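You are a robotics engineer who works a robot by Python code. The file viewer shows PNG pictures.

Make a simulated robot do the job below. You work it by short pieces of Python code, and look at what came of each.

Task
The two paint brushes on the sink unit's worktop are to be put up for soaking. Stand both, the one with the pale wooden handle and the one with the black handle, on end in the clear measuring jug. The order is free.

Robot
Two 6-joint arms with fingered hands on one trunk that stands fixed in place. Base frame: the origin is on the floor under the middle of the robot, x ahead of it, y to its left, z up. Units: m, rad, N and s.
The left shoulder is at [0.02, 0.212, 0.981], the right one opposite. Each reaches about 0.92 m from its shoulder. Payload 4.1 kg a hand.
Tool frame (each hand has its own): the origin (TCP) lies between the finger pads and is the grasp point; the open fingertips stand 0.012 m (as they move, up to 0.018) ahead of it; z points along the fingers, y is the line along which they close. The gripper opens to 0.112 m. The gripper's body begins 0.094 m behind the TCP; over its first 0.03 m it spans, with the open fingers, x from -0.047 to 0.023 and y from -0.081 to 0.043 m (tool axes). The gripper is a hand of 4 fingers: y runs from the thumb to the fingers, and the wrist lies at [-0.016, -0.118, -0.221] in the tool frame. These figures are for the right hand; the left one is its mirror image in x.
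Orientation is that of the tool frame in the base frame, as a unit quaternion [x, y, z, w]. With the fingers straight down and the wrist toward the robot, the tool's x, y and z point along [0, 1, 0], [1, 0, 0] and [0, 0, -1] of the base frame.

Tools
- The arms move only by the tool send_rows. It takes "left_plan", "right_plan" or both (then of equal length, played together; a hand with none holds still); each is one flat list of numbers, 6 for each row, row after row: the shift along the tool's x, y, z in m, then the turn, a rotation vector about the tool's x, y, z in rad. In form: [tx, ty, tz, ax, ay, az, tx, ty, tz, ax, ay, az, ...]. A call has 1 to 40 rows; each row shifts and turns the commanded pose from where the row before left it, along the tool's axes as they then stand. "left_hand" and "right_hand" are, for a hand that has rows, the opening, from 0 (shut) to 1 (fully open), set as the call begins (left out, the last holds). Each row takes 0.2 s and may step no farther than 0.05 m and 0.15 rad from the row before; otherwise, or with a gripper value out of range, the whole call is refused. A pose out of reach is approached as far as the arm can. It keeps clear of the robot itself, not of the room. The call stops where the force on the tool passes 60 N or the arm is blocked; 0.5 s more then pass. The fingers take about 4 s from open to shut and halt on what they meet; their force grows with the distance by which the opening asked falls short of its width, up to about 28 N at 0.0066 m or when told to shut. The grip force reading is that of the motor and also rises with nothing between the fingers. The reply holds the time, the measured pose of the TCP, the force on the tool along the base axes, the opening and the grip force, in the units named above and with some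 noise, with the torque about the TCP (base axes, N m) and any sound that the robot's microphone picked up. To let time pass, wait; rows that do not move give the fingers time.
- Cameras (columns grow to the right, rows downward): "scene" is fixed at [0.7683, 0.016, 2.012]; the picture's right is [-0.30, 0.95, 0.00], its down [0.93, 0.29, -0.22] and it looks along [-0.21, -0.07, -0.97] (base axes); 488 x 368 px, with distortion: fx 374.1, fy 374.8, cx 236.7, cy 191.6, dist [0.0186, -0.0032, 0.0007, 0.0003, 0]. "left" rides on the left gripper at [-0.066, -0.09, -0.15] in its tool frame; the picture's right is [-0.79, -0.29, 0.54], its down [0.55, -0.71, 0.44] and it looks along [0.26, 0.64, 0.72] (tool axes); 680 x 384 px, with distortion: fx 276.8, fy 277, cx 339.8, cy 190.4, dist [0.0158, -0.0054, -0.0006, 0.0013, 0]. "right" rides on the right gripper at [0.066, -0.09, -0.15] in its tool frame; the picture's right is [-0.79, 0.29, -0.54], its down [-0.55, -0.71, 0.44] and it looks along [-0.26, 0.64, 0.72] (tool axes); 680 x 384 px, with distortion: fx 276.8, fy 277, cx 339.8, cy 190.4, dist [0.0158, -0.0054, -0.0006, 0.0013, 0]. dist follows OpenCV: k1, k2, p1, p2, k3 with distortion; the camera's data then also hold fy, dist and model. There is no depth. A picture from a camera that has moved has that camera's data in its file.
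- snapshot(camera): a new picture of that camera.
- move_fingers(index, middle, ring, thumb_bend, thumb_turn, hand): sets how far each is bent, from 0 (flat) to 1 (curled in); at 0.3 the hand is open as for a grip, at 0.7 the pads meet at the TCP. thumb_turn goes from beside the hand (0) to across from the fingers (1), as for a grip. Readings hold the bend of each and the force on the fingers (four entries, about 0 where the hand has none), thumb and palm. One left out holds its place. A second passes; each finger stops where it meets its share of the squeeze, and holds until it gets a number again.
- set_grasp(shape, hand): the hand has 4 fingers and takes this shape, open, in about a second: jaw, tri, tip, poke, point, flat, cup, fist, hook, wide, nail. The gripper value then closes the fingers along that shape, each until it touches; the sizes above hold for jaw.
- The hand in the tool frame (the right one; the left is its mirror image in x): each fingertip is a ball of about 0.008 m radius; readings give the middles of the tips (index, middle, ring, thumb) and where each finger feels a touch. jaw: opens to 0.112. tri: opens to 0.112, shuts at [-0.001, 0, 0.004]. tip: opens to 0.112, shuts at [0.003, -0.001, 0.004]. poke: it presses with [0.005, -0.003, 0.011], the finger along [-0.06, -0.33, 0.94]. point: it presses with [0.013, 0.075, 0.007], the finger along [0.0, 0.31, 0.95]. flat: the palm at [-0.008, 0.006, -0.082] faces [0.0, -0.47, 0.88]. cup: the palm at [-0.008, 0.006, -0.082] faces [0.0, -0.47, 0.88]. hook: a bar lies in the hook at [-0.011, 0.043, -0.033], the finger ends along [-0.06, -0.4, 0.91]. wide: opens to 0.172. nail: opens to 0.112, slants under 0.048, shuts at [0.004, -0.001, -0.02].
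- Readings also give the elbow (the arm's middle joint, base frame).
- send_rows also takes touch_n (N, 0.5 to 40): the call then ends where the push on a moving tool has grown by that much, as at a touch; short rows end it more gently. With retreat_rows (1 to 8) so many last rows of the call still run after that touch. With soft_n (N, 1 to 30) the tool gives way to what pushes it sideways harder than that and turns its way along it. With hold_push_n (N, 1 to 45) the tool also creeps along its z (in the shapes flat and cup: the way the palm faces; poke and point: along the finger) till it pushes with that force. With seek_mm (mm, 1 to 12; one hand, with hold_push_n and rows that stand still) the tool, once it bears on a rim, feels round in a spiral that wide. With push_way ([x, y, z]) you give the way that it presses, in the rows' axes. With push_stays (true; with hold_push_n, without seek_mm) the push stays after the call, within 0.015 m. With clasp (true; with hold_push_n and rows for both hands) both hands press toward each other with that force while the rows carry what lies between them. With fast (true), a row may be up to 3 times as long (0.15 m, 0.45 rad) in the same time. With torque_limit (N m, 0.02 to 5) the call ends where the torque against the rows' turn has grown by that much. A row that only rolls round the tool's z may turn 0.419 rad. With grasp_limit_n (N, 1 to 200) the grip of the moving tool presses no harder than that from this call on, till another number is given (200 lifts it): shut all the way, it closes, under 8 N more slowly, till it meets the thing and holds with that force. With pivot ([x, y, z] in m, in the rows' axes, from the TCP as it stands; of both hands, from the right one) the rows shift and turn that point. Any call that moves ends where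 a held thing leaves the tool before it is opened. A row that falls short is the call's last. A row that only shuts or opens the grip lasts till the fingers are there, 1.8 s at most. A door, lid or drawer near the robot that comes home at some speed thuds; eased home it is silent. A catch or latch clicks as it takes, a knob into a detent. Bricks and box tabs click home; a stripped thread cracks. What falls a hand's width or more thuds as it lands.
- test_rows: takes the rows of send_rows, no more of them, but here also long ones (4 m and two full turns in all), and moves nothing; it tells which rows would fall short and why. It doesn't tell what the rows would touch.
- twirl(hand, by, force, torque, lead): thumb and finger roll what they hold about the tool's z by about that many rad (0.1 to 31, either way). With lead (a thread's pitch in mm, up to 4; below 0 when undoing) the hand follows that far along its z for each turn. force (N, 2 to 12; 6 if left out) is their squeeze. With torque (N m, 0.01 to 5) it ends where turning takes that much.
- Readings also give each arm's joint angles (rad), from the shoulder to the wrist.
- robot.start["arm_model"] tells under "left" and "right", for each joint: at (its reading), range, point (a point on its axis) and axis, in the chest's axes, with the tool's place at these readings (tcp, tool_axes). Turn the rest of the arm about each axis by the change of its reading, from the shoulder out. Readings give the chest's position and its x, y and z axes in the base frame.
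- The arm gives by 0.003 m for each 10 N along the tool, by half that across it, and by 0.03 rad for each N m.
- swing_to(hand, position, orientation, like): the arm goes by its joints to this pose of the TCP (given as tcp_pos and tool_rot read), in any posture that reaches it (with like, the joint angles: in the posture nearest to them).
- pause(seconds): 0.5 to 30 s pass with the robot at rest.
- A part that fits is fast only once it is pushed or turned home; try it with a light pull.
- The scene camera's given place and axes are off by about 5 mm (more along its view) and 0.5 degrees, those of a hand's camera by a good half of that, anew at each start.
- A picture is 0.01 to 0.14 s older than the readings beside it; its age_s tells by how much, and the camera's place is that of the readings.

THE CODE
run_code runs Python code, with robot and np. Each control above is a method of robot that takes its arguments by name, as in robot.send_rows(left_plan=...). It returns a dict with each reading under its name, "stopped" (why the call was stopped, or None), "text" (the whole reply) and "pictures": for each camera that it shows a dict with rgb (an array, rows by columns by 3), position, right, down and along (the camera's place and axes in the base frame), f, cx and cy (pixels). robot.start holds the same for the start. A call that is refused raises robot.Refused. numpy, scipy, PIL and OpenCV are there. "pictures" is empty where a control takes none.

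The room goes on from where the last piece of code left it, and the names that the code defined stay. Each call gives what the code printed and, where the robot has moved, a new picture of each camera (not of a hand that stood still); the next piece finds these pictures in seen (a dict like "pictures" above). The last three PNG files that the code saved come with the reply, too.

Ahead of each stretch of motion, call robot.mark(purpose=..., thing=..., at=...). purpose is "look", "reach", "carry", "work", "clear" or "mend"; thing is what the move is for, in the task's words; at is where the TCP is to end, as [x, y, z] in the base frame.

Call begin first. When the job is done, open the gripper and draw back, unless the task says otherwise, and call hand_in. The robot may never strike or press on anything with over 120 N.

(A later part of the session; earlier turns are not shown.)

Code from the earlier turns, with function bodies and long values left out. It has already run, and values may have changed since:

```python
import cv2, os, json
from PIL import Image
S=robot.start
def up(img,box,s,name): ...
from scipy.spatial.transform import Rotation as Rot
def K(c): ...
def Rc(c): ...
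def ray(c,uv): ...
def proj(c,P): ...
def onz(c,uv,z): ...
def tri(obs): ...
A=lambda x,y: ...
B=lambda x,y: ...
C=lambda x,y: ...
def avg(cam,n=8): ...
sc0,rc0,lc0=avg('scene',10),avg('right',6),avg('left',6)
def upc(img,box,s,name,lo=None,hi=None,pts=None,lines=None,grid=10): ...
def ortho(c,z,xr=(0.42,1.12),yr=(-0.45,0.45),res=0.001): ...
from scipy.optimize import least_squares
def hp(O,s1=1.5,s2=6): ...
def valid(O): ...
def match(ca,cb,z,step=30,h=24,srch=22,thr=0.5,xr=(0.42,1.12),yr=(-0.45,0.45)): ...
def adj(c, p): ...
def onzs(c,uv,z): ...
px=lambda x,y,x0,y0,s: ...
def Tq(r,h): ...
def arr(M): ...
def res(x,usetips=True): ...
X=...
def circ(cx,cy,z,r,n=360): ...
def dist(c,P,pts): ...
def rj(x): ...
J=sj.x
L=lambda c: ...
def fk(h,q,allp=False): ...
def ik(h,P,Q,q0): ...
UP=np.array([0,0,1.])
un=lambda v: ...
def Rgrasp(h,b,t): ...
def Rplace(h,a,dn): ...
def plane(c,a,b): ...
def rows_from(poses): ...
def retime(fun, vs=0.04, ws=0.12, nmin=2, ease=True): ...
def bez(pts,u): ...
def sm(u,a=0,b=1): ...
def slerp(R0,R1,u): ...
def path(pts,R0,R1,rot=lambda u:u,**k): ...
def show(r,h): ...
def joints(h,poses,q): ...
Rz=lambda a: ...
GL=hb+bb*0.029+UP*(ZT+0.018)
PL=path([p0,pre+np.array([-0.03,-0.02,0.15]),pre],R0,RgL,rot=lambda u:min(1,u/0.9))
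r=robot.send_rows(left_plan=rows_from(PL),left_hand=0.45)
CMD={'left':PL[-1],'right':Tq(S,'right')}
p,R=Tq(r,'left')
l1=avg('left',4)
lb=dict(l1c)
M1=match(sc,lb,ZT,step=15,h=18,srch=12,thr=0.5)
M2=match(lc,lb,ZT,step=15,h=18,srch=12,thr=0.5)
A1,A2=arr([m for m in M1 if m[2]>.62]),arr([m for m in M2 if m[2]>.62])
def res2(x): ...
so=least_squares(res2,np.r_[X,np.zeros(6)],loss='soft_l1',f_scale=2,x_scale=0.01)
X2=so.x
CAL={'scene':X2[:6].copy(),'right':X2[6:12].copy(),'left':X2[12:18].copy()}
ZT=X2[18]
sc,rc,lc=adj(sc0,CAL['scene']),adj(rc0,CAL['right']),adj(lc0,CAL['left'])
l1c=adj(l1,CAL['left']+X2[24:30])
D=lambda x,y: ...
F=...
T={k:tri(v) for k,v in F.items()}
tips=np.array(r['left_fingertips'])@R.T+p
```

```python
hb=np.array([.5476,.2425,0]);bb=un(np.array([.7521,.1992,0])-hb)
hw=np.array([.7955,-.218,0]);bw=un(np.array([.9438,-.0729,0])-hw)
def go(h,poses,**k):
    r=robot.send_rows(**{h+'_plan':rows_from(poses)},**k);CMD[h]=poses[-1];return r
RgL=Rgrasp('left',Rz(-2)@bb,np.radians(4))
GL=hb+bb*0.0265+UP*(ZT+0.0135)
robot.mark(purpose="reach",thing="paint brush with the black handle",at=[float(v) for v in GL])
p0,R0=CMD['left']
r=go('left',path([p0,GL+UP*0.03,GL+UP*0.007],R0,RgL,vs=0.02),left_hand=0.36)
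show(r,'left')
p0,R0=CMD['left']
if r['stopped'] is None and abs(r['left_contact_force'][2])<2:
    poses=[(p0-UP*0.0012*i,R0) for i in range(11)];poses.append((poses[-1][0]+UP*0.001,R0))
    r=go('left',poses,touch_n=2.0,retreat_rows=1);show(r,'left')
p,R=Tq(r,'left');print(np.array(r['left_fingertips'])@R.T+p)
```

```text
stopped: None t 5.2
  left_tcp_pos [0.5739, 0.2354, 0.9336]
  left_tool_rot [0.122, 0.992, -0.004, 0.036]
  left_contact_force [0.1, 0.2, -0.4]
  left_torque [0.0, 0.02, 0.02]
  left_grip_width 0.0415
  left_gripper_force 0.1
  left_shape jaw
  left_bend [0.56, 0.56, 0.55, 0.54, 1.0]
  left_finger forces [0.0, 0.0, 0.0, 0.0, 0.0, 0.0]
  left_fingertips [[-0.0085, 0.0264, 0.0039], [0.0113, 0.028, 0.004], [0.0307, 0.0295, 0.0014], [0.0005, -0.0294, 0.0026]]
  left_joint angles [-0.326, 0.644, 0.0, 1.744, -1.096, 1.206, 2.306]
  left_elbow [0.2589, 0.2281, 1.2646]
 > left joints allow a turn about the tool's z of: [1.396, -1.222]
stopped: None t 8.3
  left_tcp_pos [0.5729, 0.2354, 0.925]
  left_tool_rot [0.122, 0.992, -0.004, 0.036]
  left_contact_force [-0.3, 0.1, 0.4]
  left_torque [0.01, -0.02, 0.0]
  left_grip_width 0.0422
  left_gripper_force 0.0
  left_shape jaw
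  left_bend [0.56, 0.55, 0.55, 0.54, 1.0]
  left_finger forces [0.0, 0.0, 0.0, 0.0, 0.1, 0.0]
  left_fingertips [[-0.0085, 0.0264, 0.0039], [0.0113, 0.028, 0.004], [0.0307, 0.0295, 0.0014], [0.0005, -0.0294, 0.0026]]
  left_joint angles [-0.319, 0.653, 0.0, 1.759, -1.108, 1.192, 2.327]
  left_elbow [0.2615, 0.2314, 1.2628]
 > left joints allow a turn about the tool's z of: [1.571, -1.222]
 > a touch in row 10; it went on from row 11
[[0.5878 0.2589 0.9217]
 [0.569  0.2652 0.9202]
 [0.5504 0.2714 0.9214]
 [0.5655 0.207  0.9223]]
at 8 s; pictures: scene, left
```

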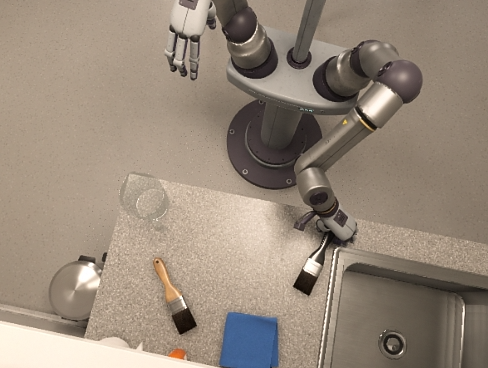

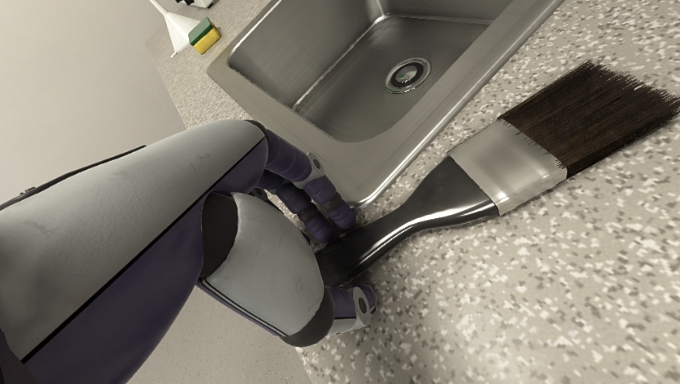

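```python
CMD['left']=(Tq(r,'left')[0],CMD['left'][1])
r=robot.send_rows(left_plan=[0.]*6,left_hand=0.0,grasp_limit_n=20)
show(r,'left')
p,R=Tq(r,'left');print(np.array(r['left_fingertips'])@R.T+p)
l2=avg('left',3);upc(l2['rgb'],(260,40,680,350),3,'a.png',grid=20)
```

```text
stopped: None t 10.0
  left_tcp_pos [0.5735, 0.2355, 0.9259]
  left_tool_rot [0.122, 0.992, -0.004, 0.036]
  left_contact_force [-0.6, -0.2, 1.3]
  left_mean force [0.1, 0.24, 0.32]
  left_torque [0.0, 0.01, 0.0]
  left_grip_width 0.0241
  left_gripper_force 19.8
  left_shape jaw
  left_bend [0.62, 0.61, 0.65, 0.6, 1.0]
  left_finger forces [9.0, 7.0, 0.0, 0.0, 15.3, 0.0]
  left_fingertips [[-0.0075, 0.0183, 0.0041], [0.0107, 0.02, 0.0053], [0.0311, 0.0154, 0.0009], [0.0003, -0.0216, 0.0031]]
  left_touch [[-0.0067, 0.0137, 0.0054], [0.0116, 0.0136, 0.0051], None, [0.0014, -0.0158, 0.0038]]
  left_joint angles [-0.321, 0.653, 0.0, 1.759, -1.107, 1.192, 2.325]
  left_elbow [0.2615, 0.2314, 1.2628]
 > left joints allow a turn about the tool's z of: [1.571, -1.222]
[[0.5855 0.2514 0.9224]
 [0.5684 0.2574 0.9199]
 [0.5472 0.2579 0.9228]
 [0.5682 0.2146 0.9228]]
at 10 s; pictures: scene, left, a.png
```

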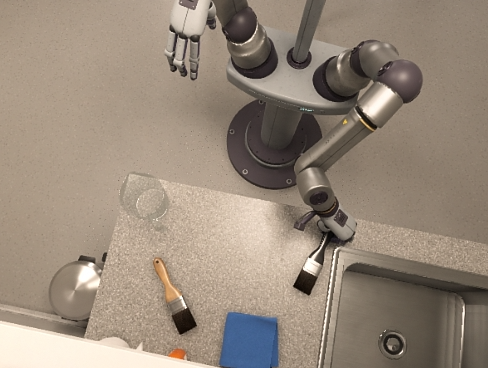

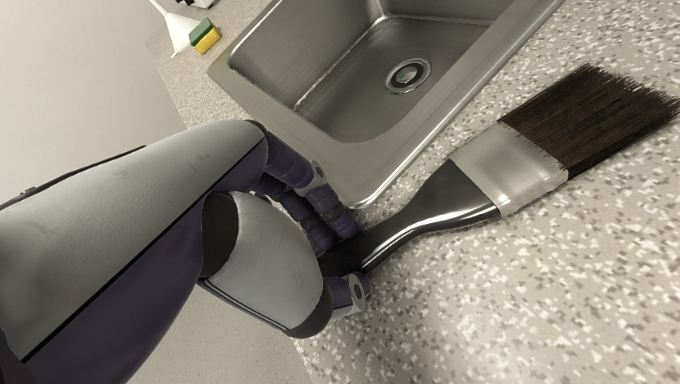

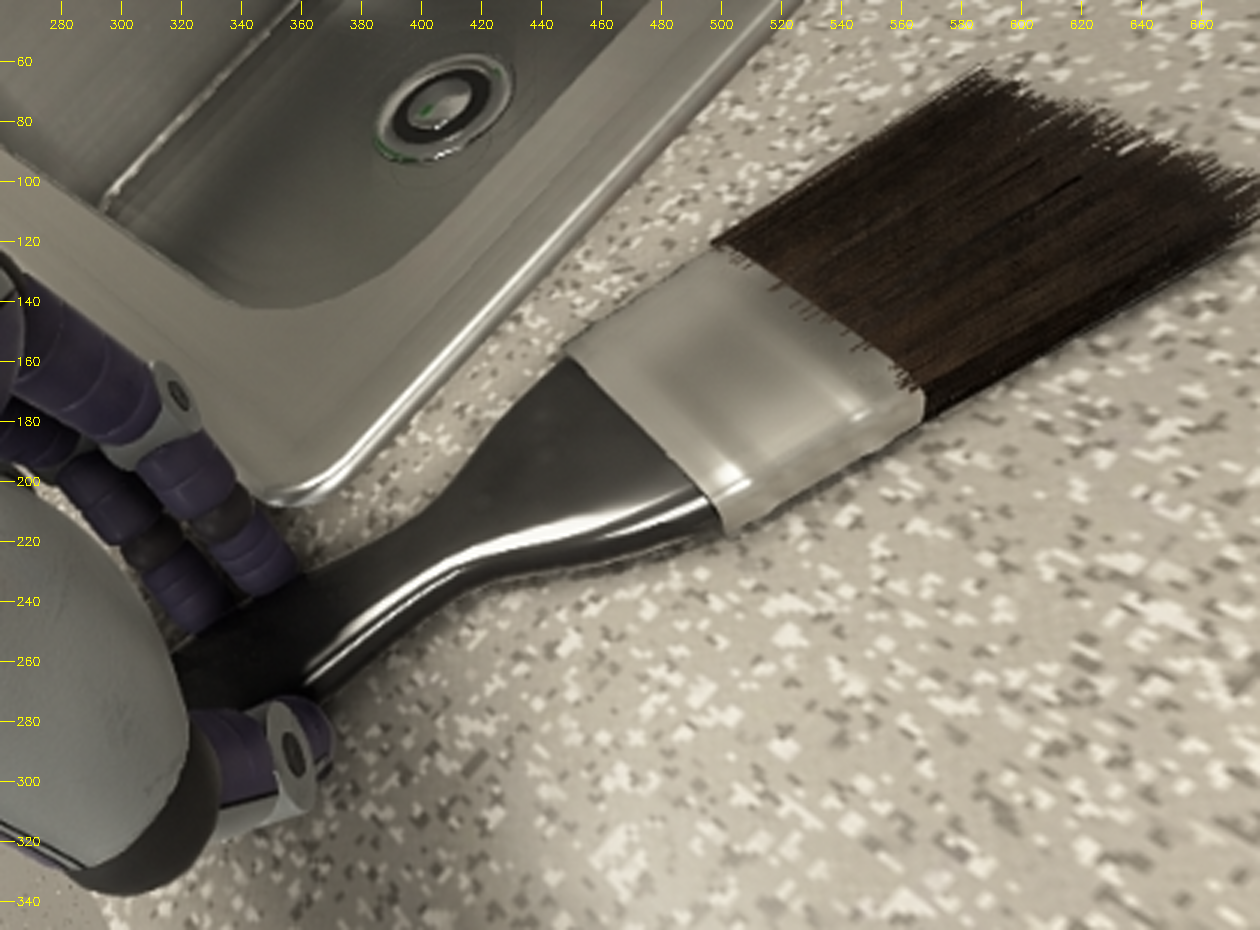

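```python
def res3(x): return np.r_[res2(x),(x[18]-0.912)/0.0005]
so=least_squares(res3,X2,loss='soft_l1',f_scale=2,x_scale=0.01);X3=so.x
CAL={'scene':X3[:6].copy(),'right':X3[6:12].copy(),'left':X3[12:18].copy()};ZT=X3[18]
sc,rc,lc=adj(sc0,CAL['scene']),adj(rc0,CAL['right']),adj(lc0,CAL['left']);l1c=adj(l1,CAL['left']+X3[24:30])
J=least_squares(rj,J,diff_step=1e-3,loss='soft_l1').x;print('ZT',ZT,'jug',J)
F={'woodhole':[A(386,559),B(1214,541),C(629,258)],
'blackhole':[B(46,304),C(198,1009),D(258,676)],
'wood tipL':[A(584,877),B(1068,296),C(337,358)],
'wood tipR':[A(503,921),B(1130,297),C(354,303)],
'black tipR':[A(1066,682),B(548,198),D(1375,250)],
'black tipL':[A(1144,728),B(463,127),D(1118,80)],}
T={k:tri(v) for k,v in F.items()}
for k in T:print(k,*T[k])
pg,Rg=Tq(r,'left');qg=np.array(r['left_joint angles'])
tipw=(T['black tipR'][0]+T['black tipL'][0])/2;tipw[2]=ZT+.008
tipL=Rg.T@(tipw-pg);print('tip in tool',tipL, Rg.T@bb)
JC=np.array([J[0],J[1],0])
aL=np.radians(-27);fL=np.array([np.cos(aL),np.sin(aL),0])
# brush frame in tool: axis to bristles, flat normal
def Rfor(bt,nt,bw_,nw):
    bt=un(bt);nt=un(nt-bt*(nt@bt));bw_=un(bw_);nw=un(nw-bw_*(nw@bw_))
    return np.c_[bw_,nw,np.cross(bw_,nw)]@np.c_[bt,nt,np.cross(bt,nt)].T
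btL=Rg.T@bb;ntL=Rg.T@(-UP)
Rab=Rfor(btL,ntL,-UP,fL);Pab=JC+UP*(J[4]+0.03)-Rab@tipL
lift=pg+np.array([0.0,-0.01,0.09])
ql,e=ik('left',lift,CMD['left'][1],qg);qa,e2=ik('left',Pab,Rab,[-.63,.96,0,.85,-1.9,-.5,.1]);print(ql,e,qa,e2,Pab)
for u in np.linspace(0,1,11):
    P,Q,pts=fk('left',ql+(qa-ql)*u,True);tp=P+Q@tipL
    print(round(u,1),P,tp,round(np.linalg.norm(tp[:2]-J[:2]),3),pts[5])
```

```text
ZT 0.912069653150258 jug [ 0.6391 -0.2918  0.0494  0.0591  1.0575]
woodhole [ 0.7956 -0.2187  0.9254] [array([0.1, 0. ]), array([0.1, 0.1]), array([-0.1, -0.1])]
blackhole [0.5488 0.2442 0.9254] [array([-0. ,  0.3]), array([-0.3, -0.1]), array([0.2, 0.3])]
wood tipL [ 0.927  -0.0559  0.9226] [array([-0.3, -0. ]), array([-0.3, -0. ]), array([-0.1, -0. ])]
wood tipR [ 0.9611 -0.0911  0.9261] [array([-0.2, -0.1]), array([-0.1,  0.4]), array([-0.4, -0.1])]
black tipR [0.7469 0.1745 0.9241] [array([0.1, 0.1]), array([ 0.6, -0.4]), array([-2.6,  1.8])]
black tipL [0.7579 0.2236 0.9236] [array([0.2, 0.1]), array([ 0.5, -0.2]), array([-0.9,  1.1])]
tip in tool [-0.1815  0.008   0.019 ] [-0.9967  0.036   0.0724]
[-0.4063  0.5983  0.      1.5534 -0.992   1.3805  2.1245] 6.495008274134288e-14 [-0.6655  0.9036  0.      0.9904 -1.8167 -0.3925 -0.0489] 2.743733196133968e-15 [ 0.6345 -0.2879  1.27  ]
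0.0 [0.5735 0.2255 1.0159] [0.7524 0.1892 1.0096] 0.494 [0.514  0.1185 1.2356]
0.1 [0.6192 0.1813 1.03  ] [0.7774 0.09   1.0312] 0.406 [0.5183 0.0987 1.2451]
0.2 [0.6576 0.1337 1.0502] [ 0.7781 -0.0036  1.0538] 0.32 [0.5211 0.0787 1.2542]
0.3 [0.6879 0.0836 1.0751] [ 0.7589 -0.0847  1.0717] 0.239 [0.5224 0.0583 1.2628]
0.4 [0.7096 0.0314 1.1034] [ 0.7276 -0.1491  1.0818] 0.168 [0.5222 0.0378 1.271 ]
0.5 [ 0.7223 -0.0222  1.1338] [ 0.6928 -0.1954  1.0836] 0.11 [0.5205 0.0172 1.2786]
0.6 [ 0.7255 -0.0769  1.165 ] [ 0.6625 -0.2255  1.0795] 0.07 [ 0.5174 -0.0033  1.2856]
0.7 [ 0.7186 -0.132   1.1958] [ 0.6421 -0.2442  1.0736] 0.048 [ 0.5129 -0.0238  1.2919]
0.8 [ 0.7012 -0.1865  1.2247] [ 0.6333 -0.2574  1.0706] 0.035 [ 0.5072 -0.0441  1.2976]
0.9 [ 0.6731 -0.2391  1.25  ] [ 0.6341 -0.2715  1.0745] 0.021 [ 0.5002 -0.0642  1.3025]
1.0 [ 0.6345 -0.2879  1.27  ] [ 0.6391 -0.2918  1.0875] 0.0 [ 0.492  -0.0839  1.3067]
at 10 s; pictures: none, as the robot has not moved
```

```python
Pab=JC+UP*(J[4]+0.04)-Rab@tipL
lift=pg+np.array([0.015,-0.02,0.14])
robot.mark(purpose="carry",thing="paint brush with the black handle",at=[float(v) for v in JC+fL*0.045+UP*1.10])
r=go('left',path([pg,pg+UP*0.07,lift],CMD['left'][1],CMD['left'][1],vs=0.035))
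show(r,'left')
ql=np.array(r['left_joint angles']);qa,e2=ik('left',Pab,Rab,qa);print(qa,e2)
for u in np.linspace(0,1,11):
    P,Q,pts=fk('left',ql+(qa-ql)*u,True);tp=P+Q@tipL
    print(round(u,1),P,tp,round(np.linalg.norm(tp[:2]-J[:2]),3))
```

```text
stopped: stopped in row 4 (left hand): the held thing left the tool; the commanded pose is now the measured one t 11.2
  left_tcp_pos [0.5792, 0.2292, 1.0036]
  left_tool_rot [0.123, 0.992, -0.004, 0.036]
  left_contact_force [0.2, -0.2, -0.6]
  left_torque [0.0, 0.03, -0.02]
  left_grip_width 0.0071
  left_gripper_force 0.0
  left_shape jaw
  left_bend [0.66, 0.68, 0.7, 0.67, 1.0]
  left_finger forces [0.0, 0.0, 0.0, 0.0, 0.0, 0.1]
  left_fingertips [[-0.0075, 0.0131, 0.0039], [0.0105, 0.0095, 0.0046], [0.03, 0.0094, 0.0002], [-0.0005, -0.0126, 0.0027]]
  left_joint angles [-0.386, 0.611, 0.0, 1.564, -1.007, 1.351, 2.136]
  left_elbow [0.2465, 0.2222, 1.275]
 > left joints allow a turn about the tool's z of: [1.396, -0.873]
 > stopped in row 4 (left hand): the held thing left the tool; the commanded pose is now the measured one
[-0.658   0.9197  0.      0.918  -1.9393 -0.4164  0.082 ] 1.1735304061894106e-12
0.0 [0.5792 0.2301 1.0043] [0.7581 0.1936 0.9985] 0.5
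0.1 [0.6286 0.1855 1.0227] [0.7871 0.0947 1.027 ] 0.414
0.2 [0.6697 0.1369 1.0477] [0.7909 0.0005 1.0559] 0.329
0.3 [0.7013 0.0853 1.0776] [ 0.7738 -0.0824  1.0794] 0.249
0.4 [0.7229 0.0315 1.1105] [ 0.7433 -0.1492  1.0938] 0.177
0.5 [ 0.7342 -0.0236  1.1448] [ 0.7079 -0.1984  1.0987] 0.116
0.6 [ 0.735  -0.0793  1.1789] [ 0.6757 -0.2311  1.0962] 0.071
0.7 [ 0.7251 -0.1348  1.2111] [ 0.6523 -0.2511  1.0906] 0.043
0.8 [ 0.7048 -0.189   1.2399] [ 0.6398 -0.2641  1.0866] 0.028
0.9 [ 0.6743 -0.2406  1.2634] [ 0.6368 -0.276   1.0881] 0.016
1.0 [ 0.6345 -0.2879  1.28  ] [ 0.6391 -0.2918  1.0975] 0.0
at 11 s; pictures: scene, left
```

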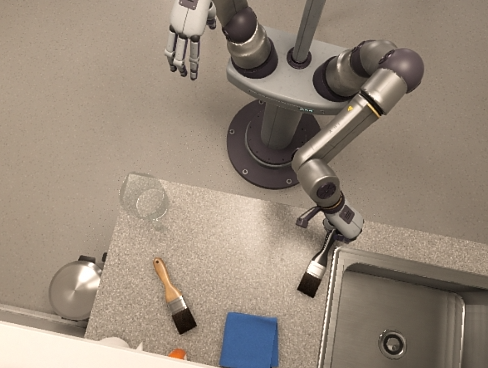

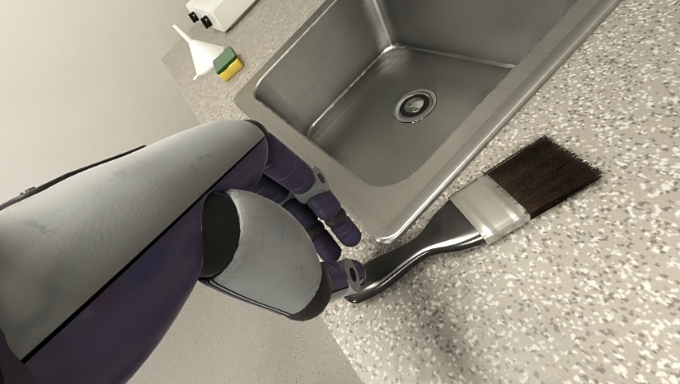

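```python
CMD['left']=Tq(r,'left')
l3=adj(avg('left',5),CAL['left']+X3[24:30]);s3=adj(avg('scene',6),CAL['scene'])
upc(l3['rgb'],(310,120,620,330),5,'a.png',grid=20)
def orthoimg(c,z,xr,yr,res=0.00025,g=0.02,gain=1.0):
    O=(255*(ortho(c,z,xr,yr,res).clip(0,255)/255)**gain).astype(np.uint8).copy()
    for x in np.arange(np.ceil(xr[0]/g)*g,xr[1],g):
        i=int(round((x-xr[0])/res));cv2.line(O,(0,i),(O.shape[1],i),(0,255,255),1);cv2.putText(O,'%.2f'%x,(2,i+14),0,.45,(255,0,0),1)
    for y in np.arange(np.ceil(yr[0]/g)*g,yr[1],g):
        j=int(round((y-yr[0])/res));cv2.line(O,(j,0),(j,O.shape[0]),(0,255,255),1);cv2.putText(O,'%.2f'%y,(j+2,30),0,.45,(255,0,0),1)
    return O
xr,yr=(0.51,0.78),(0.17,0.30)
Image.fromarray(np.hstack([orthoimg(l3,ZT+.0075,xr,yr,gain=.7),orthoimg(s3,ZT+.0075,xr,yr,gain=.7),orthoimg(sc,ZT+.0075,xr,yr,gain=.7)])).save('b.png')
upc(255*(l2['rgb']/255)**.55,(300,150,520,310),7,'c.png',grid=20)
```

```text
at 11 s; pictures: a.png, b.png, c.png
```

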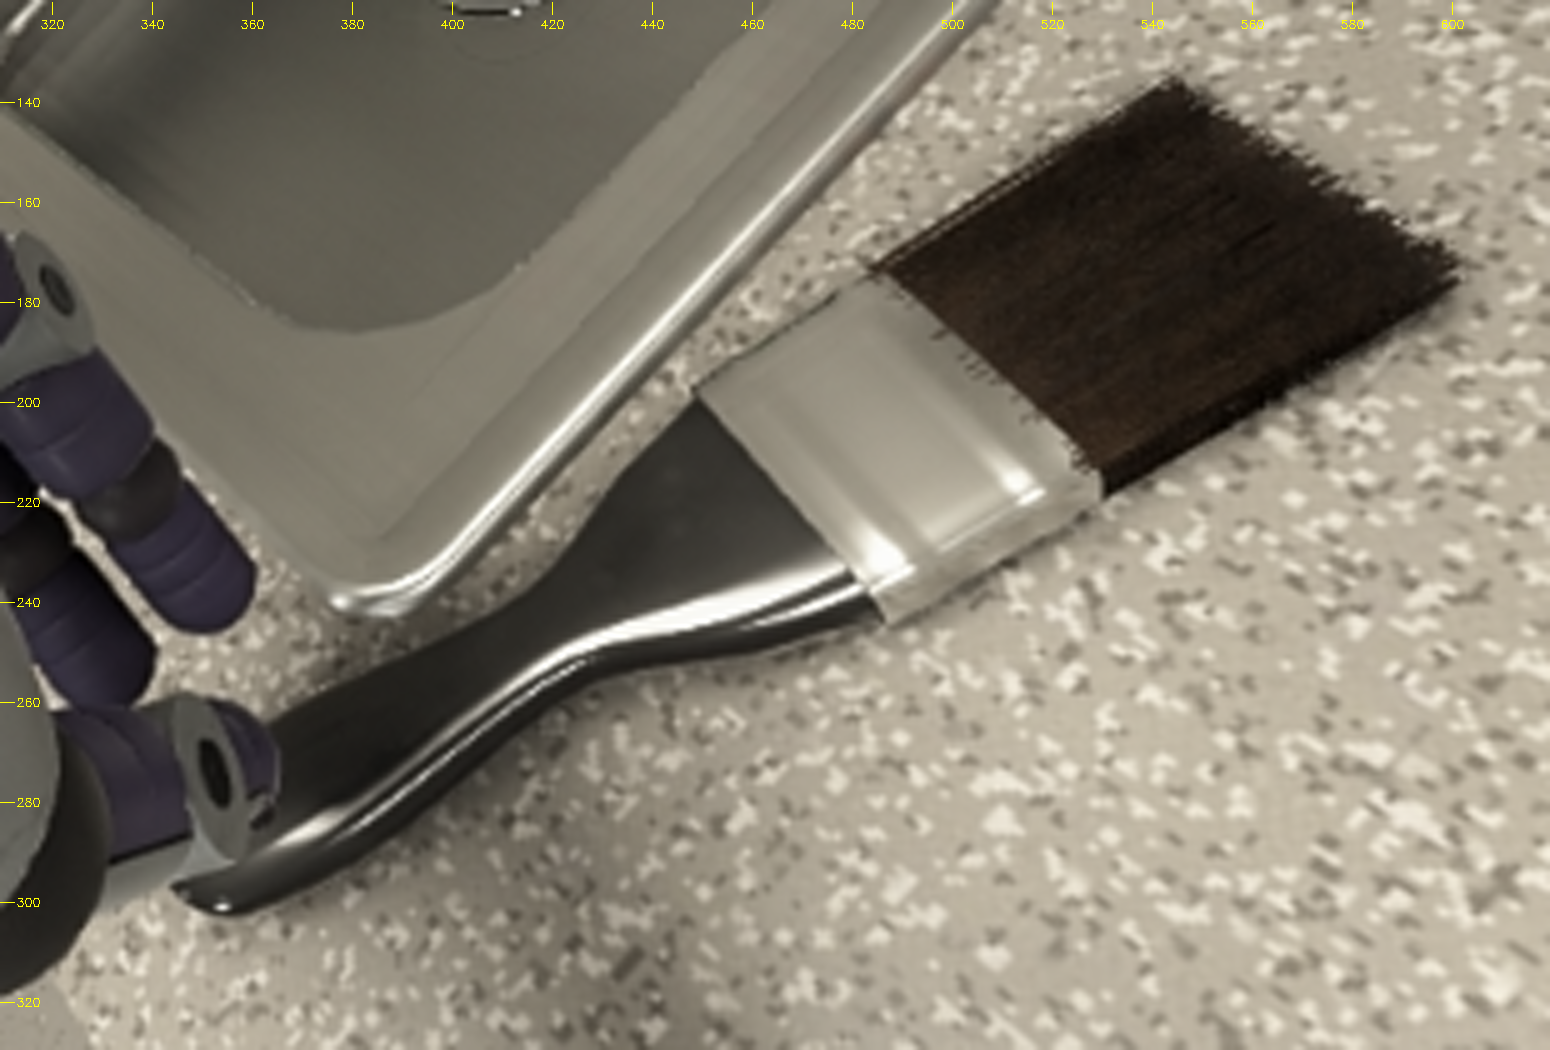

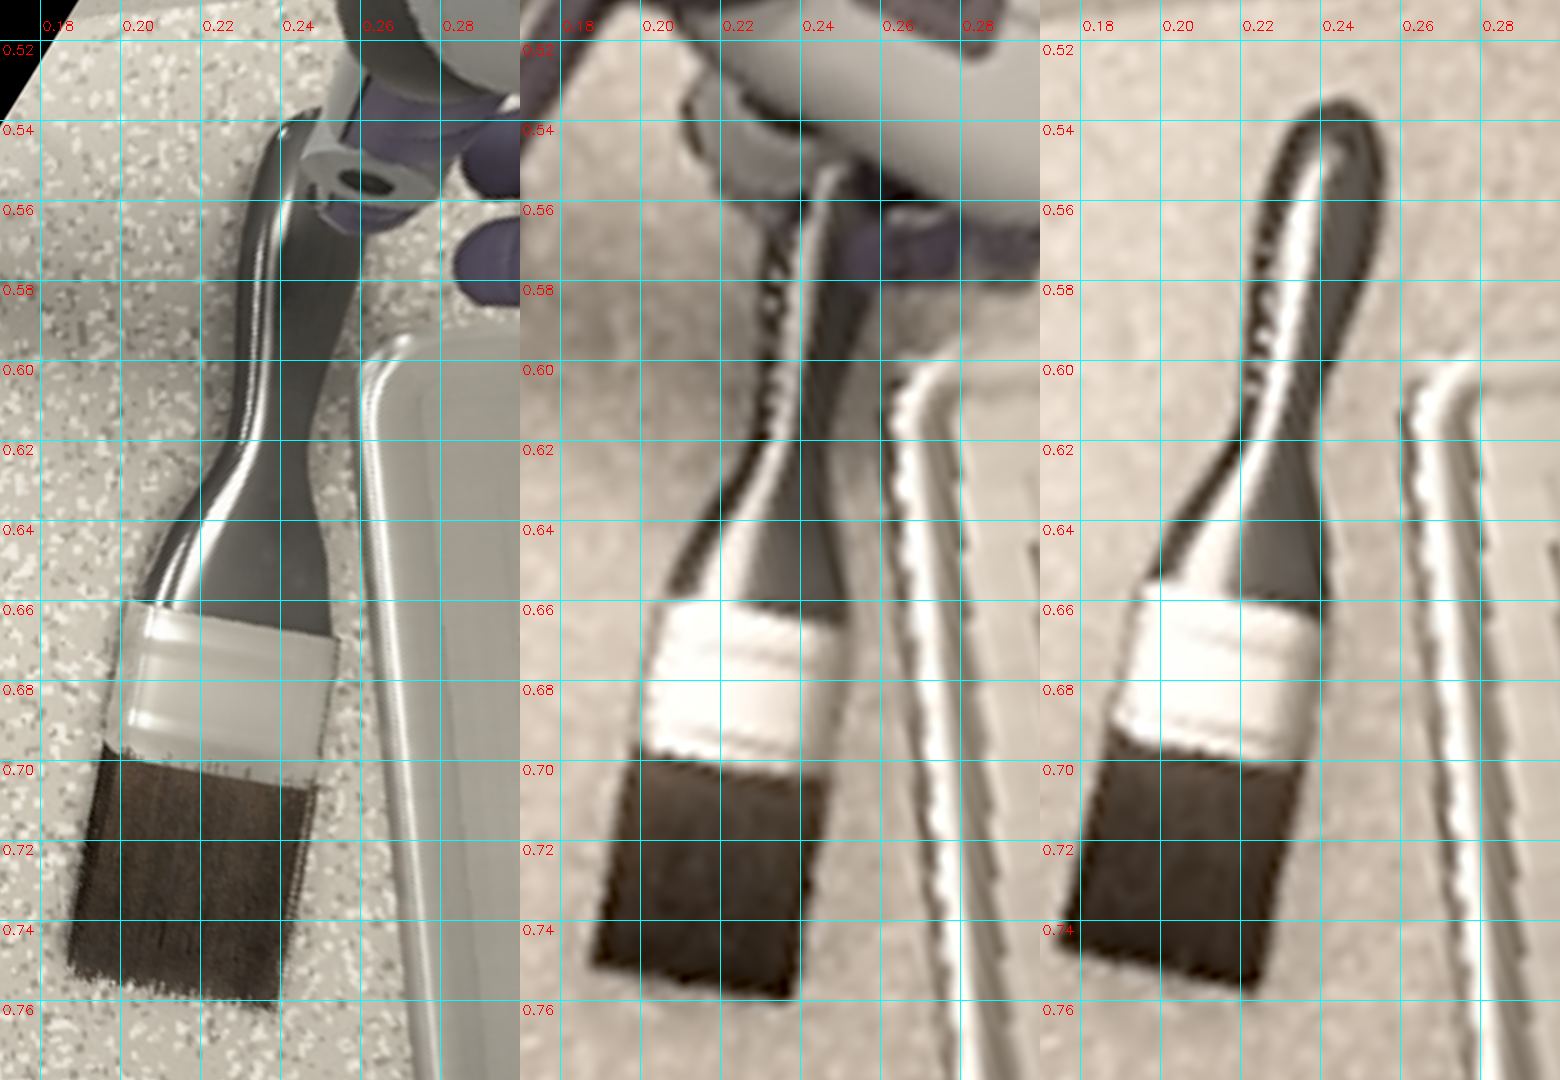

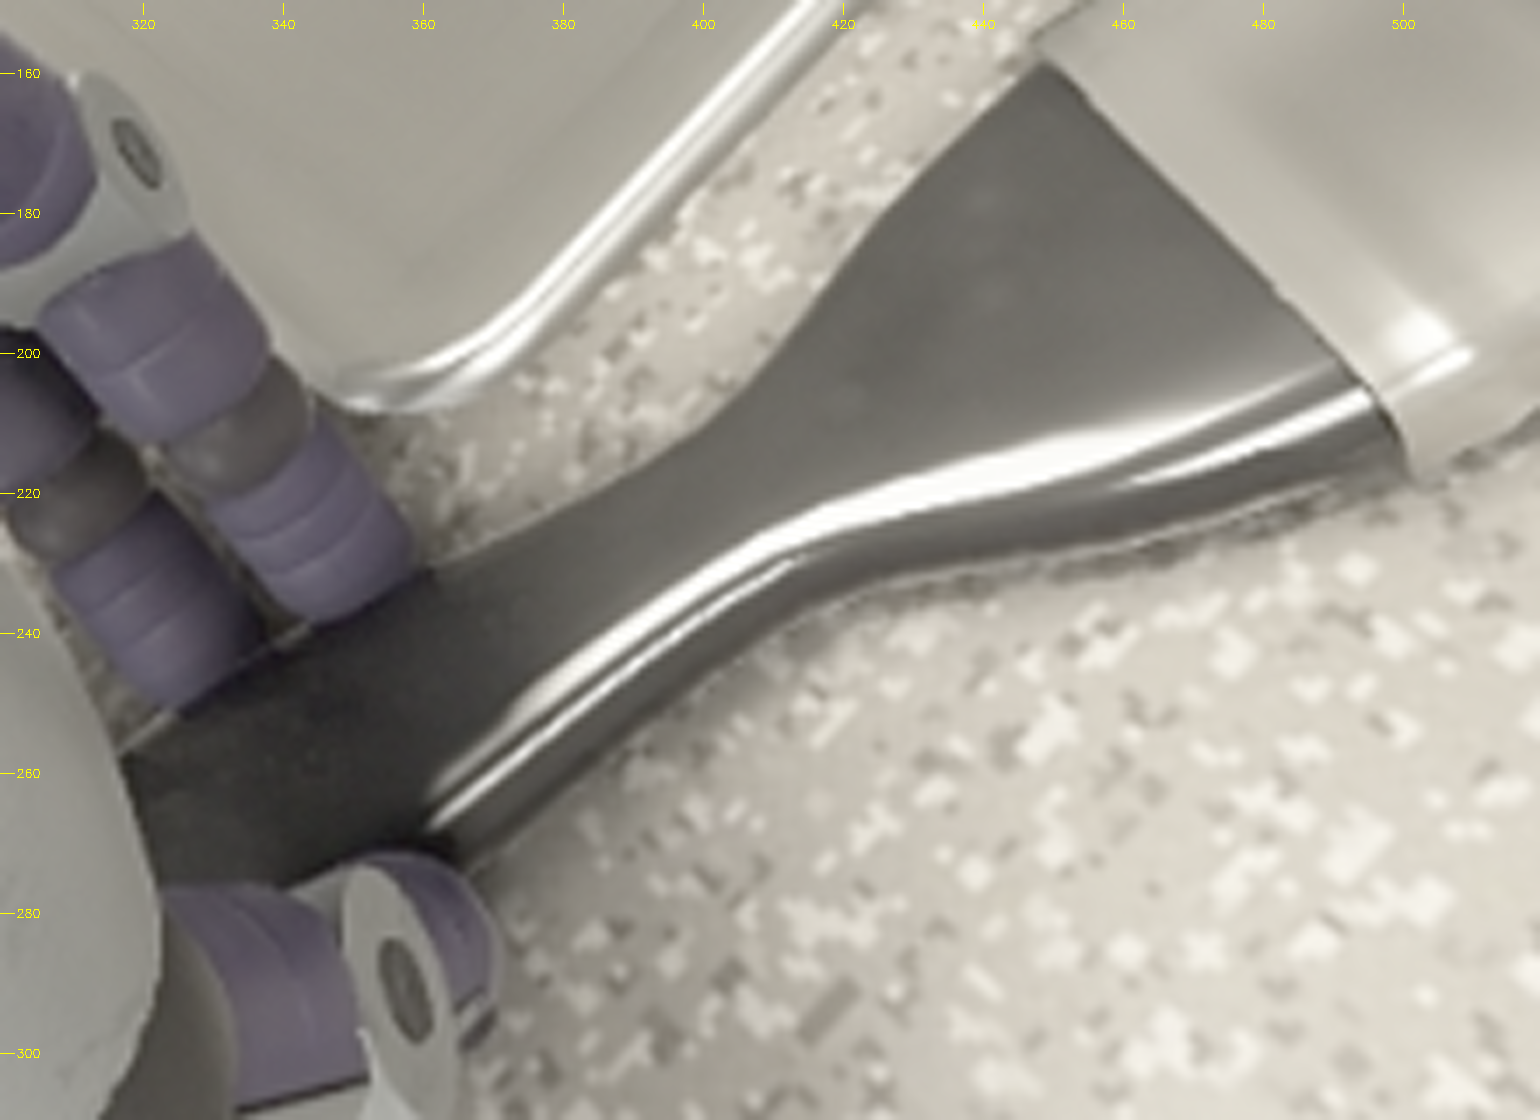

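```python
eb=np.array([.537,.2505,0]);bb=un([.756-.537,.2125-.2505,0]);nb=np.cross(UP,bb)
def Rgr(h,b,t,roll):
    R=Rgrasp(h,b,np.radians(t))
    # roll>0: thumb lower, wrist out to the thumb's side
    return R@Rot.from_euler('x',-roll,degrees=True).as_matrix()
RgL=Rgr('left',Rz(-3)@bb,1,2.5)
print((RgL@np.array([[-.008,.018,.004],[.011,.018,.0044],[.03,.02,.0006],[0,-.018,.0027]]).T).T)
GL=eb+bb*0.072-nb*0.007+UP*(ZT+0.0115)
tipw=eb+bb*0.222-nb*0.007+UP*(ZT+.004)
q=np.array(r['left_joint angles'])
for yawf in (0,-0.25,0.3):
    q=np.array(r['left_joint angles'])
    for a in range(0,91,10):
        Rr=Rz(yawf*a)@Rot.from_rotvec(nb*np.radians(a)).as_matrix()
        P=tipw+Rr@(GL-tipw);q,e=ik('left',P,Rr@RgL,q);print(yawf,a,P,q,round(e,4))
```

```text
[[ 0.0119  0.0159 -0.0031]
 [-0.0066  0.0202 -0.0038]
 [-0.0248  0.0262 -0.0003]
 [-0.0039 -0.0174 -0.0035]]
0 0 [0.6067 0.2313 0.9236] [-0.3233  0.7876  0.      1.526  -1.0743  1.3103  2.2171] 0.0
0 10 [0.6103 0.2307 0.9495] [-0.3365  0.9015  0.      1.1952 -0.9677  1.5478  1.9143] 0.0
0 20 [0.6182 0.2293 0.9744] [-0.3326  1.1732  0.      0.5573 -0.9864  1.8848  1.4984] 0.0
0 30 [0.6302 0.2272 0.9976] [-0.3371  1.2432  0.      0.4003 -1.0533  1.9976  1.3065] 0.0385
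0 40 [0.6461 0.2245 1.0182] [-0.3391  1.2144  0.      0.4853 -1.0917  2.0071  1.2268] 0.0803
0 50 [0.6652 0.2212 1.0358] [-0.3364  1.2131  0.      0.5308 -1.1563  2.0071  1.1129] 0.1232
0 60 [0.687  0.2174 1.0497] [-0.3298  1.2418  0.      0.5323 -1.2553  2.0071  0.956 ] 0.1644
0 70 [0.7109 0.2132 1.0596] [-0.3183  1.3018  0.      0.4893 -1.3979  2.0071  0.7457] 0.2018
0 80 [0.7361 0.2088 1.0651] [-0.2999  1.3906  0.      0.4086 -1.5882  2.0071  0.4795] 0.2333
0 90 [0.7619 0.2044 1.0661] [-0.2732  1.4813  0.      0.34   -1.7972  2.0071  0.1979] 0.2572
-0.25 0 [0.6067 0.2313 0.9236] [-0.3233  0.7876  0.      1.526  -1.0743  1.3103  2.2171] 0.0
-0.25 10 [0.6115 0.237  0.9495] [-0.3268  0.878   0.      1.2383 -0.9885  1.5065  1.8931] 0.0
-0.25 20 [0.6208 0.2411 0.9744] [-0.323   1.0628  0.      0.7884 -0.9902  1.7576  1.5259] 0.0
-0.25 30 [0.6341 0.2433 0.9976] [-0.3227  1.2357  0.      0.4061 -1.0929  1.9228  1.1884] 0.0253
-0.25 40 [0.651  0.243  1.0182] [-0.3306  1.2475  0.      0.4134 -1.1748  1.9515  1.0411] 0.06
-0.25 50 [0.6707 0.2401 1.0358] [-0.3376  1.2718  0.      0.4213 -1.2761  1.9696  0.888 ] 0.0927
-0.25 60 [0.6924 0.2344 1.0497] [-0.3421  1.3073  0.      0.4289 -1.3947  1.9766  0.7275] 0.1223
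-0.25 70 [0.7152 0.226  1.0596] [-0.3424  1.3521  0.      0.4346 -1.5277  1.9721  0.5596] 0.1477
-0.25 80 [0.7383 0.2149 1.0651] [-0.3375  1.4039  0.      0.4368 -1.6707  1.9555  0.3869] 0.1681
-0.25 90 [0.7609 0.2016 1.0661] [-0.3272  1.4598  0.      0.4342 -1.8184  1.927   0.2141] 0.1831
0.3 0 [0.6067 0.2313 0.9236] [-0.3233  0.7876  0.      1.526  -1.0743  1.3103  2.2171] 0.0
0.3 10 [0.6092 0.2231 0.9495] [-0.3471  0.9323  0.      1.1372 -0.9436  1.5987  1.9377] 0.0
0.3 20 [0.6165 0.2149 0.9744] [-0.3453  1.254   0.      0.3924 -0.9821  1.9883  1.5212] 0.0091
0.3 30 [0.6284 0.2075 0.9976] [-0.3503  1.1828  0.      0.5367 -0.9558  2.0071  1.5271] 0.058
0.3 40 [0.6445 0.2015 1.0182] [-0.3451  1.1392  0.      0.6301 -0.9406  2.0071  1.499 ] 0.1114
0.3 50 [0.6642 0.1975 1.0358] [-0.3334  1.1201  0.      0.6815 -0.9395  2.0071  1.4415] 0.1658
0.3 60 [0.6867 0.1959 1.0497] [-0.3169  1.1179  0.      0.7097 -0.9545  2.0071  1.3591] 0.2196
0.3 70 [0.7111 0.1971 1.0596] [-0.2965  1.1315  0.      0.7211 -0.9951  2.0071  1.2441] 0.2717
0.3 80 [0.7364 0.2011 1.0651] [-0.2719  1.1686  0.      0.7074 -1.0887  2.0071  1.066 ] 0.3206
0.3 90 [0.7617 0.2079 1.0661] [-0.2278  1.3279  0.      0.5088 -1.4446  2.0071  0.5792] 0.3633
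at 11 s; pictures: none, as the robot has not moved
```

```python
robot.mark(purpose="mend",thing="paint brush with the black handle",at=[float(v) for v in GL])
p0,R0=CMD['left']
mid=GL+nb*0.004+UP*0.007
PL=path([p0,mid+UP*0.065,mid+UP*0.04,mid],R0,RgL,rot=lambda u:min(1,u/.7),vs=0.016)
print(len(PL))
r=go('left',PL,left_hand=0.30)
show(r,'left')
p,R=Tq(r,'left');print(p-mid,np.degrees(Rot.from_matrix(RgL.T@R).as_rotvec()));print(np.array(r['left_fingertips'])@R.T+p)
l4=avg('left',3);upc(255*(l4['rgb']/255)**.6,(260,130,540,340),5,'a.png',grid=20)
```

```text
9
stopped: None t 13.3
  left_tcp_pos [0.6077, 0.2373, 0.93]
  left_tool_rot [0.11, 0.994, 0.021, 0.013]
  left_contact_force [-0.9, -0.5, -0.4]
  left_torque [-0.02, 0.01, 0.0]
  left_grip_width 0.0315
  left_gripper_force 0.1
  left_shape jaw
  left_bend [0.58, 0.58, 0.58, 0.59, 1.0]
  left_finger forces [0.0, 0.0, 0.0, 0.0, 0.0, 0.0]
  left_fingertips [[-0.0089, 0.0244, 0.0052], [0.0112, 0.0258, 0.005], [0.031, 0.025, -0.0002], [0.0001, -0.0262, 0.0028]]
  left_joint angles [-0.319, 0.777, 0.0, 1.517, -1.072, 1.318, 2.201]
  left_elbow [0.293, 0.2105, 1.2381]
 > left joints allow a turn about the tool's z of: [1.396, -0.698]
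[ 0.0003  0.0021 -0.0006] [-0.059  -0.2068 -0.1961]
[[0.6219 0.2593 0.9261]
 [0.6026 0.2651 0.9259]
 [0.5829 0.2685 0.9307]
 [0.602  0.2119 0.926 ]]
at 13 s; pictures: scene, left, a.png
```

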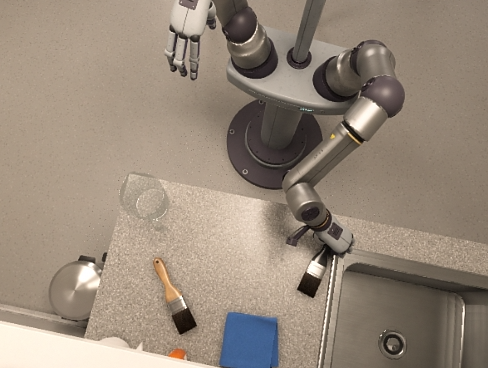

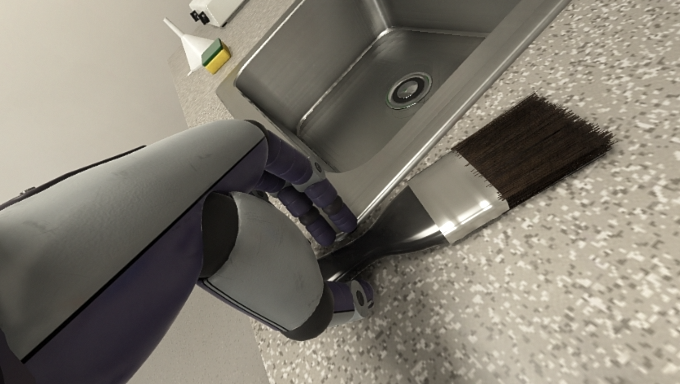

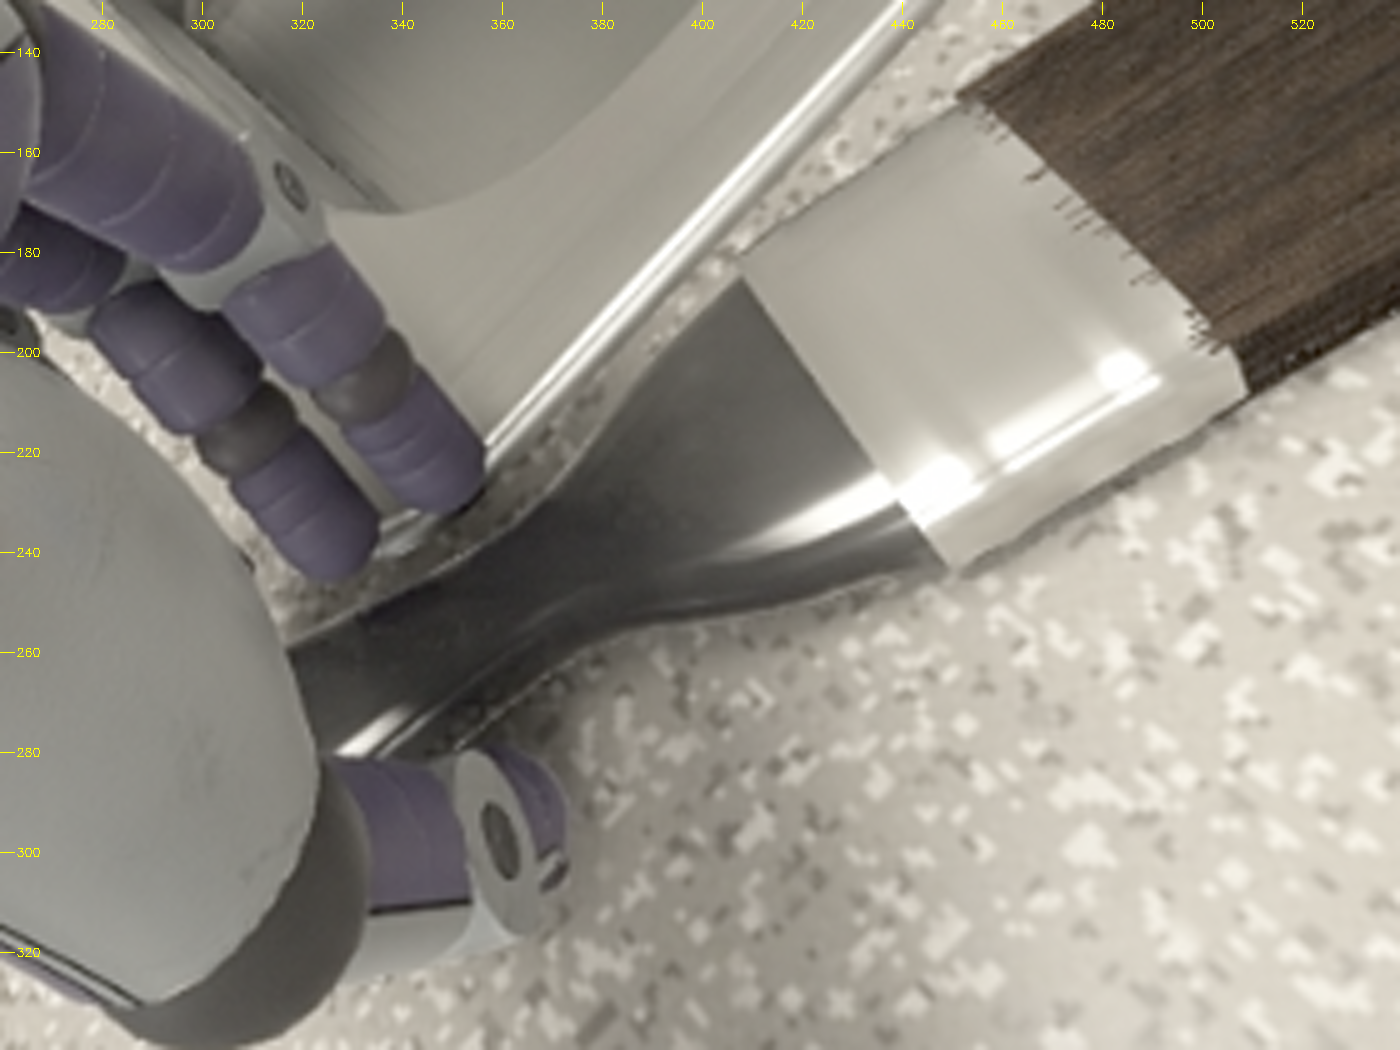

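```python
p0=Tq(r,'left')[0];R0=RgL
offs=[(0,0),(.0035,.0005),(.007,.0013),(.0095,.0025),(.010,.0037),(.010,.0049),(.010,.006),(.010,.007),(.010,.008),(.010,.009)]
poses=[(p0-nb*a-UP*b,R0) for a,b in offs]
r=go('left',poses,touch_n=2.5);show(r,'left')
p,R=Tq(r,'left');tp=np.array(r['left_fingertips'])@R.T+p;print(tp)
if tp[[0,1,3],2].max()<ZT+0.0098:
    r=robot.send_rows(left_plan=[0.]*6,left_hand=0.0,grasp_limit_n=20)
    show(r,'left');p,R=Tq(r,'left');print(np.array(r['left_fingertips'])@R.T+p)
CMD['left']=(p,RgL)
l5=avg('left',3);upc(255*(l5['rgb']/255)**.6,(260,80,660,340),4,'a.png',grid=20)
```

```text
stopped: stopped in row 9 (left hand): the force on the tool changed by as much as was asked; the commanded pose now lies on the row's line, as far along as the tool got t 15.6
  left_tcp_pos [0.6055, 0.2257, 0.9253]
  left_tool_rot [0.11, 0.994, 0.021, 0.013]
  left_contact_force [0.5, -0.5, 0.6]
  left_torque [-0.03, 0.01, -0.02]
  left_grip_width 0.0315
  left_gripper_force 0.0
  left_shape jaw
  left_bend [0.58, 0.58, 0.58, 0.58, 1.0]
  left_finger forces [0.0, 0.1, 0.0, 0.0, 0.6, 0.0]
  left_fingertips [[-0.0084, 0.0249, 0.005], [0.0112, 0.0258, 0.005], [0.031, 0.025, -0.0002], [0.0001, -0.0262, 0.0028]]
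  left_touch [None, None, None, [-0.0036, -0.0297, 0.0142]]
  left_joint angles [-0.335, 0.789, 0.0, 1.524, -1.068, 1.318, 2.225]
  left_elbow [0.2934, 0.2019, 1.236]
 > left joints allow a turn about the tool's z of: [1.396, -0.873]
 > stopped in row 9 (left hand): the force on the tool changed by as much as was asked; the commanded pose now lies on the row's line, as far along as the tool got
[[0.6193 0.2483 0.9216]
 [0.6004 0.2535 0.9212]
 [0.5807 0.2569 0.926 ]
 [0.5998 0.2003 0.9213]]
stopped: None t 16.9
  left_tcp_pos [0.6055, 0.2257, 0.9251]
  left_tool_rot [0.11, 0.994, 0.021, 0.012]
  left_contact_force [0.2, 0.5, 0.2]
  left_mean force [-0.07, 0.23, 0.21]
  left_torque [0.03, 0.03, -0.02]
  left_grip_width 0.0198
  left_gripper_force 20.1
  left_shape jaw
  left_bend [0.63, 0.64, 0.66, 0.63, 1.0]
  left_finger forces [10.0, 4.4, 2.8, 0.1, 17.4, 0.1]
  left_fingertips [[-0.0082, 0.0178, 0.0047], [0.011, 0.0169, 0.0037], [0.0292, 0.0126, 0.0009], [0.0003, -0.0178, 0.0026]]
  left_touch [[-0.0078, 0.0128, 0.0051], [0.0104, 0.0109, 0.0044], [0.0287, 0.009, 0.0045], [0.0014, -0.0123, 0.003]]
  left_joint angles [-0.335, 0.791, 0.0, 1.524, -1.068, 1.318, 2.225]
  left_elbow [0.2938, 0.2029, 1.2329]
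 > left joints allow a turn about the tool's z of: [1.396, -0.873]
[[0.6175 0.2414 0.9214]
 [0.5986 0.2447 0.9219]
 [0.5798 0.2444 0.9242]
 [0.6014 0.2085 0.9217]]
at 17 s; pictures: scene, left, a.png
```

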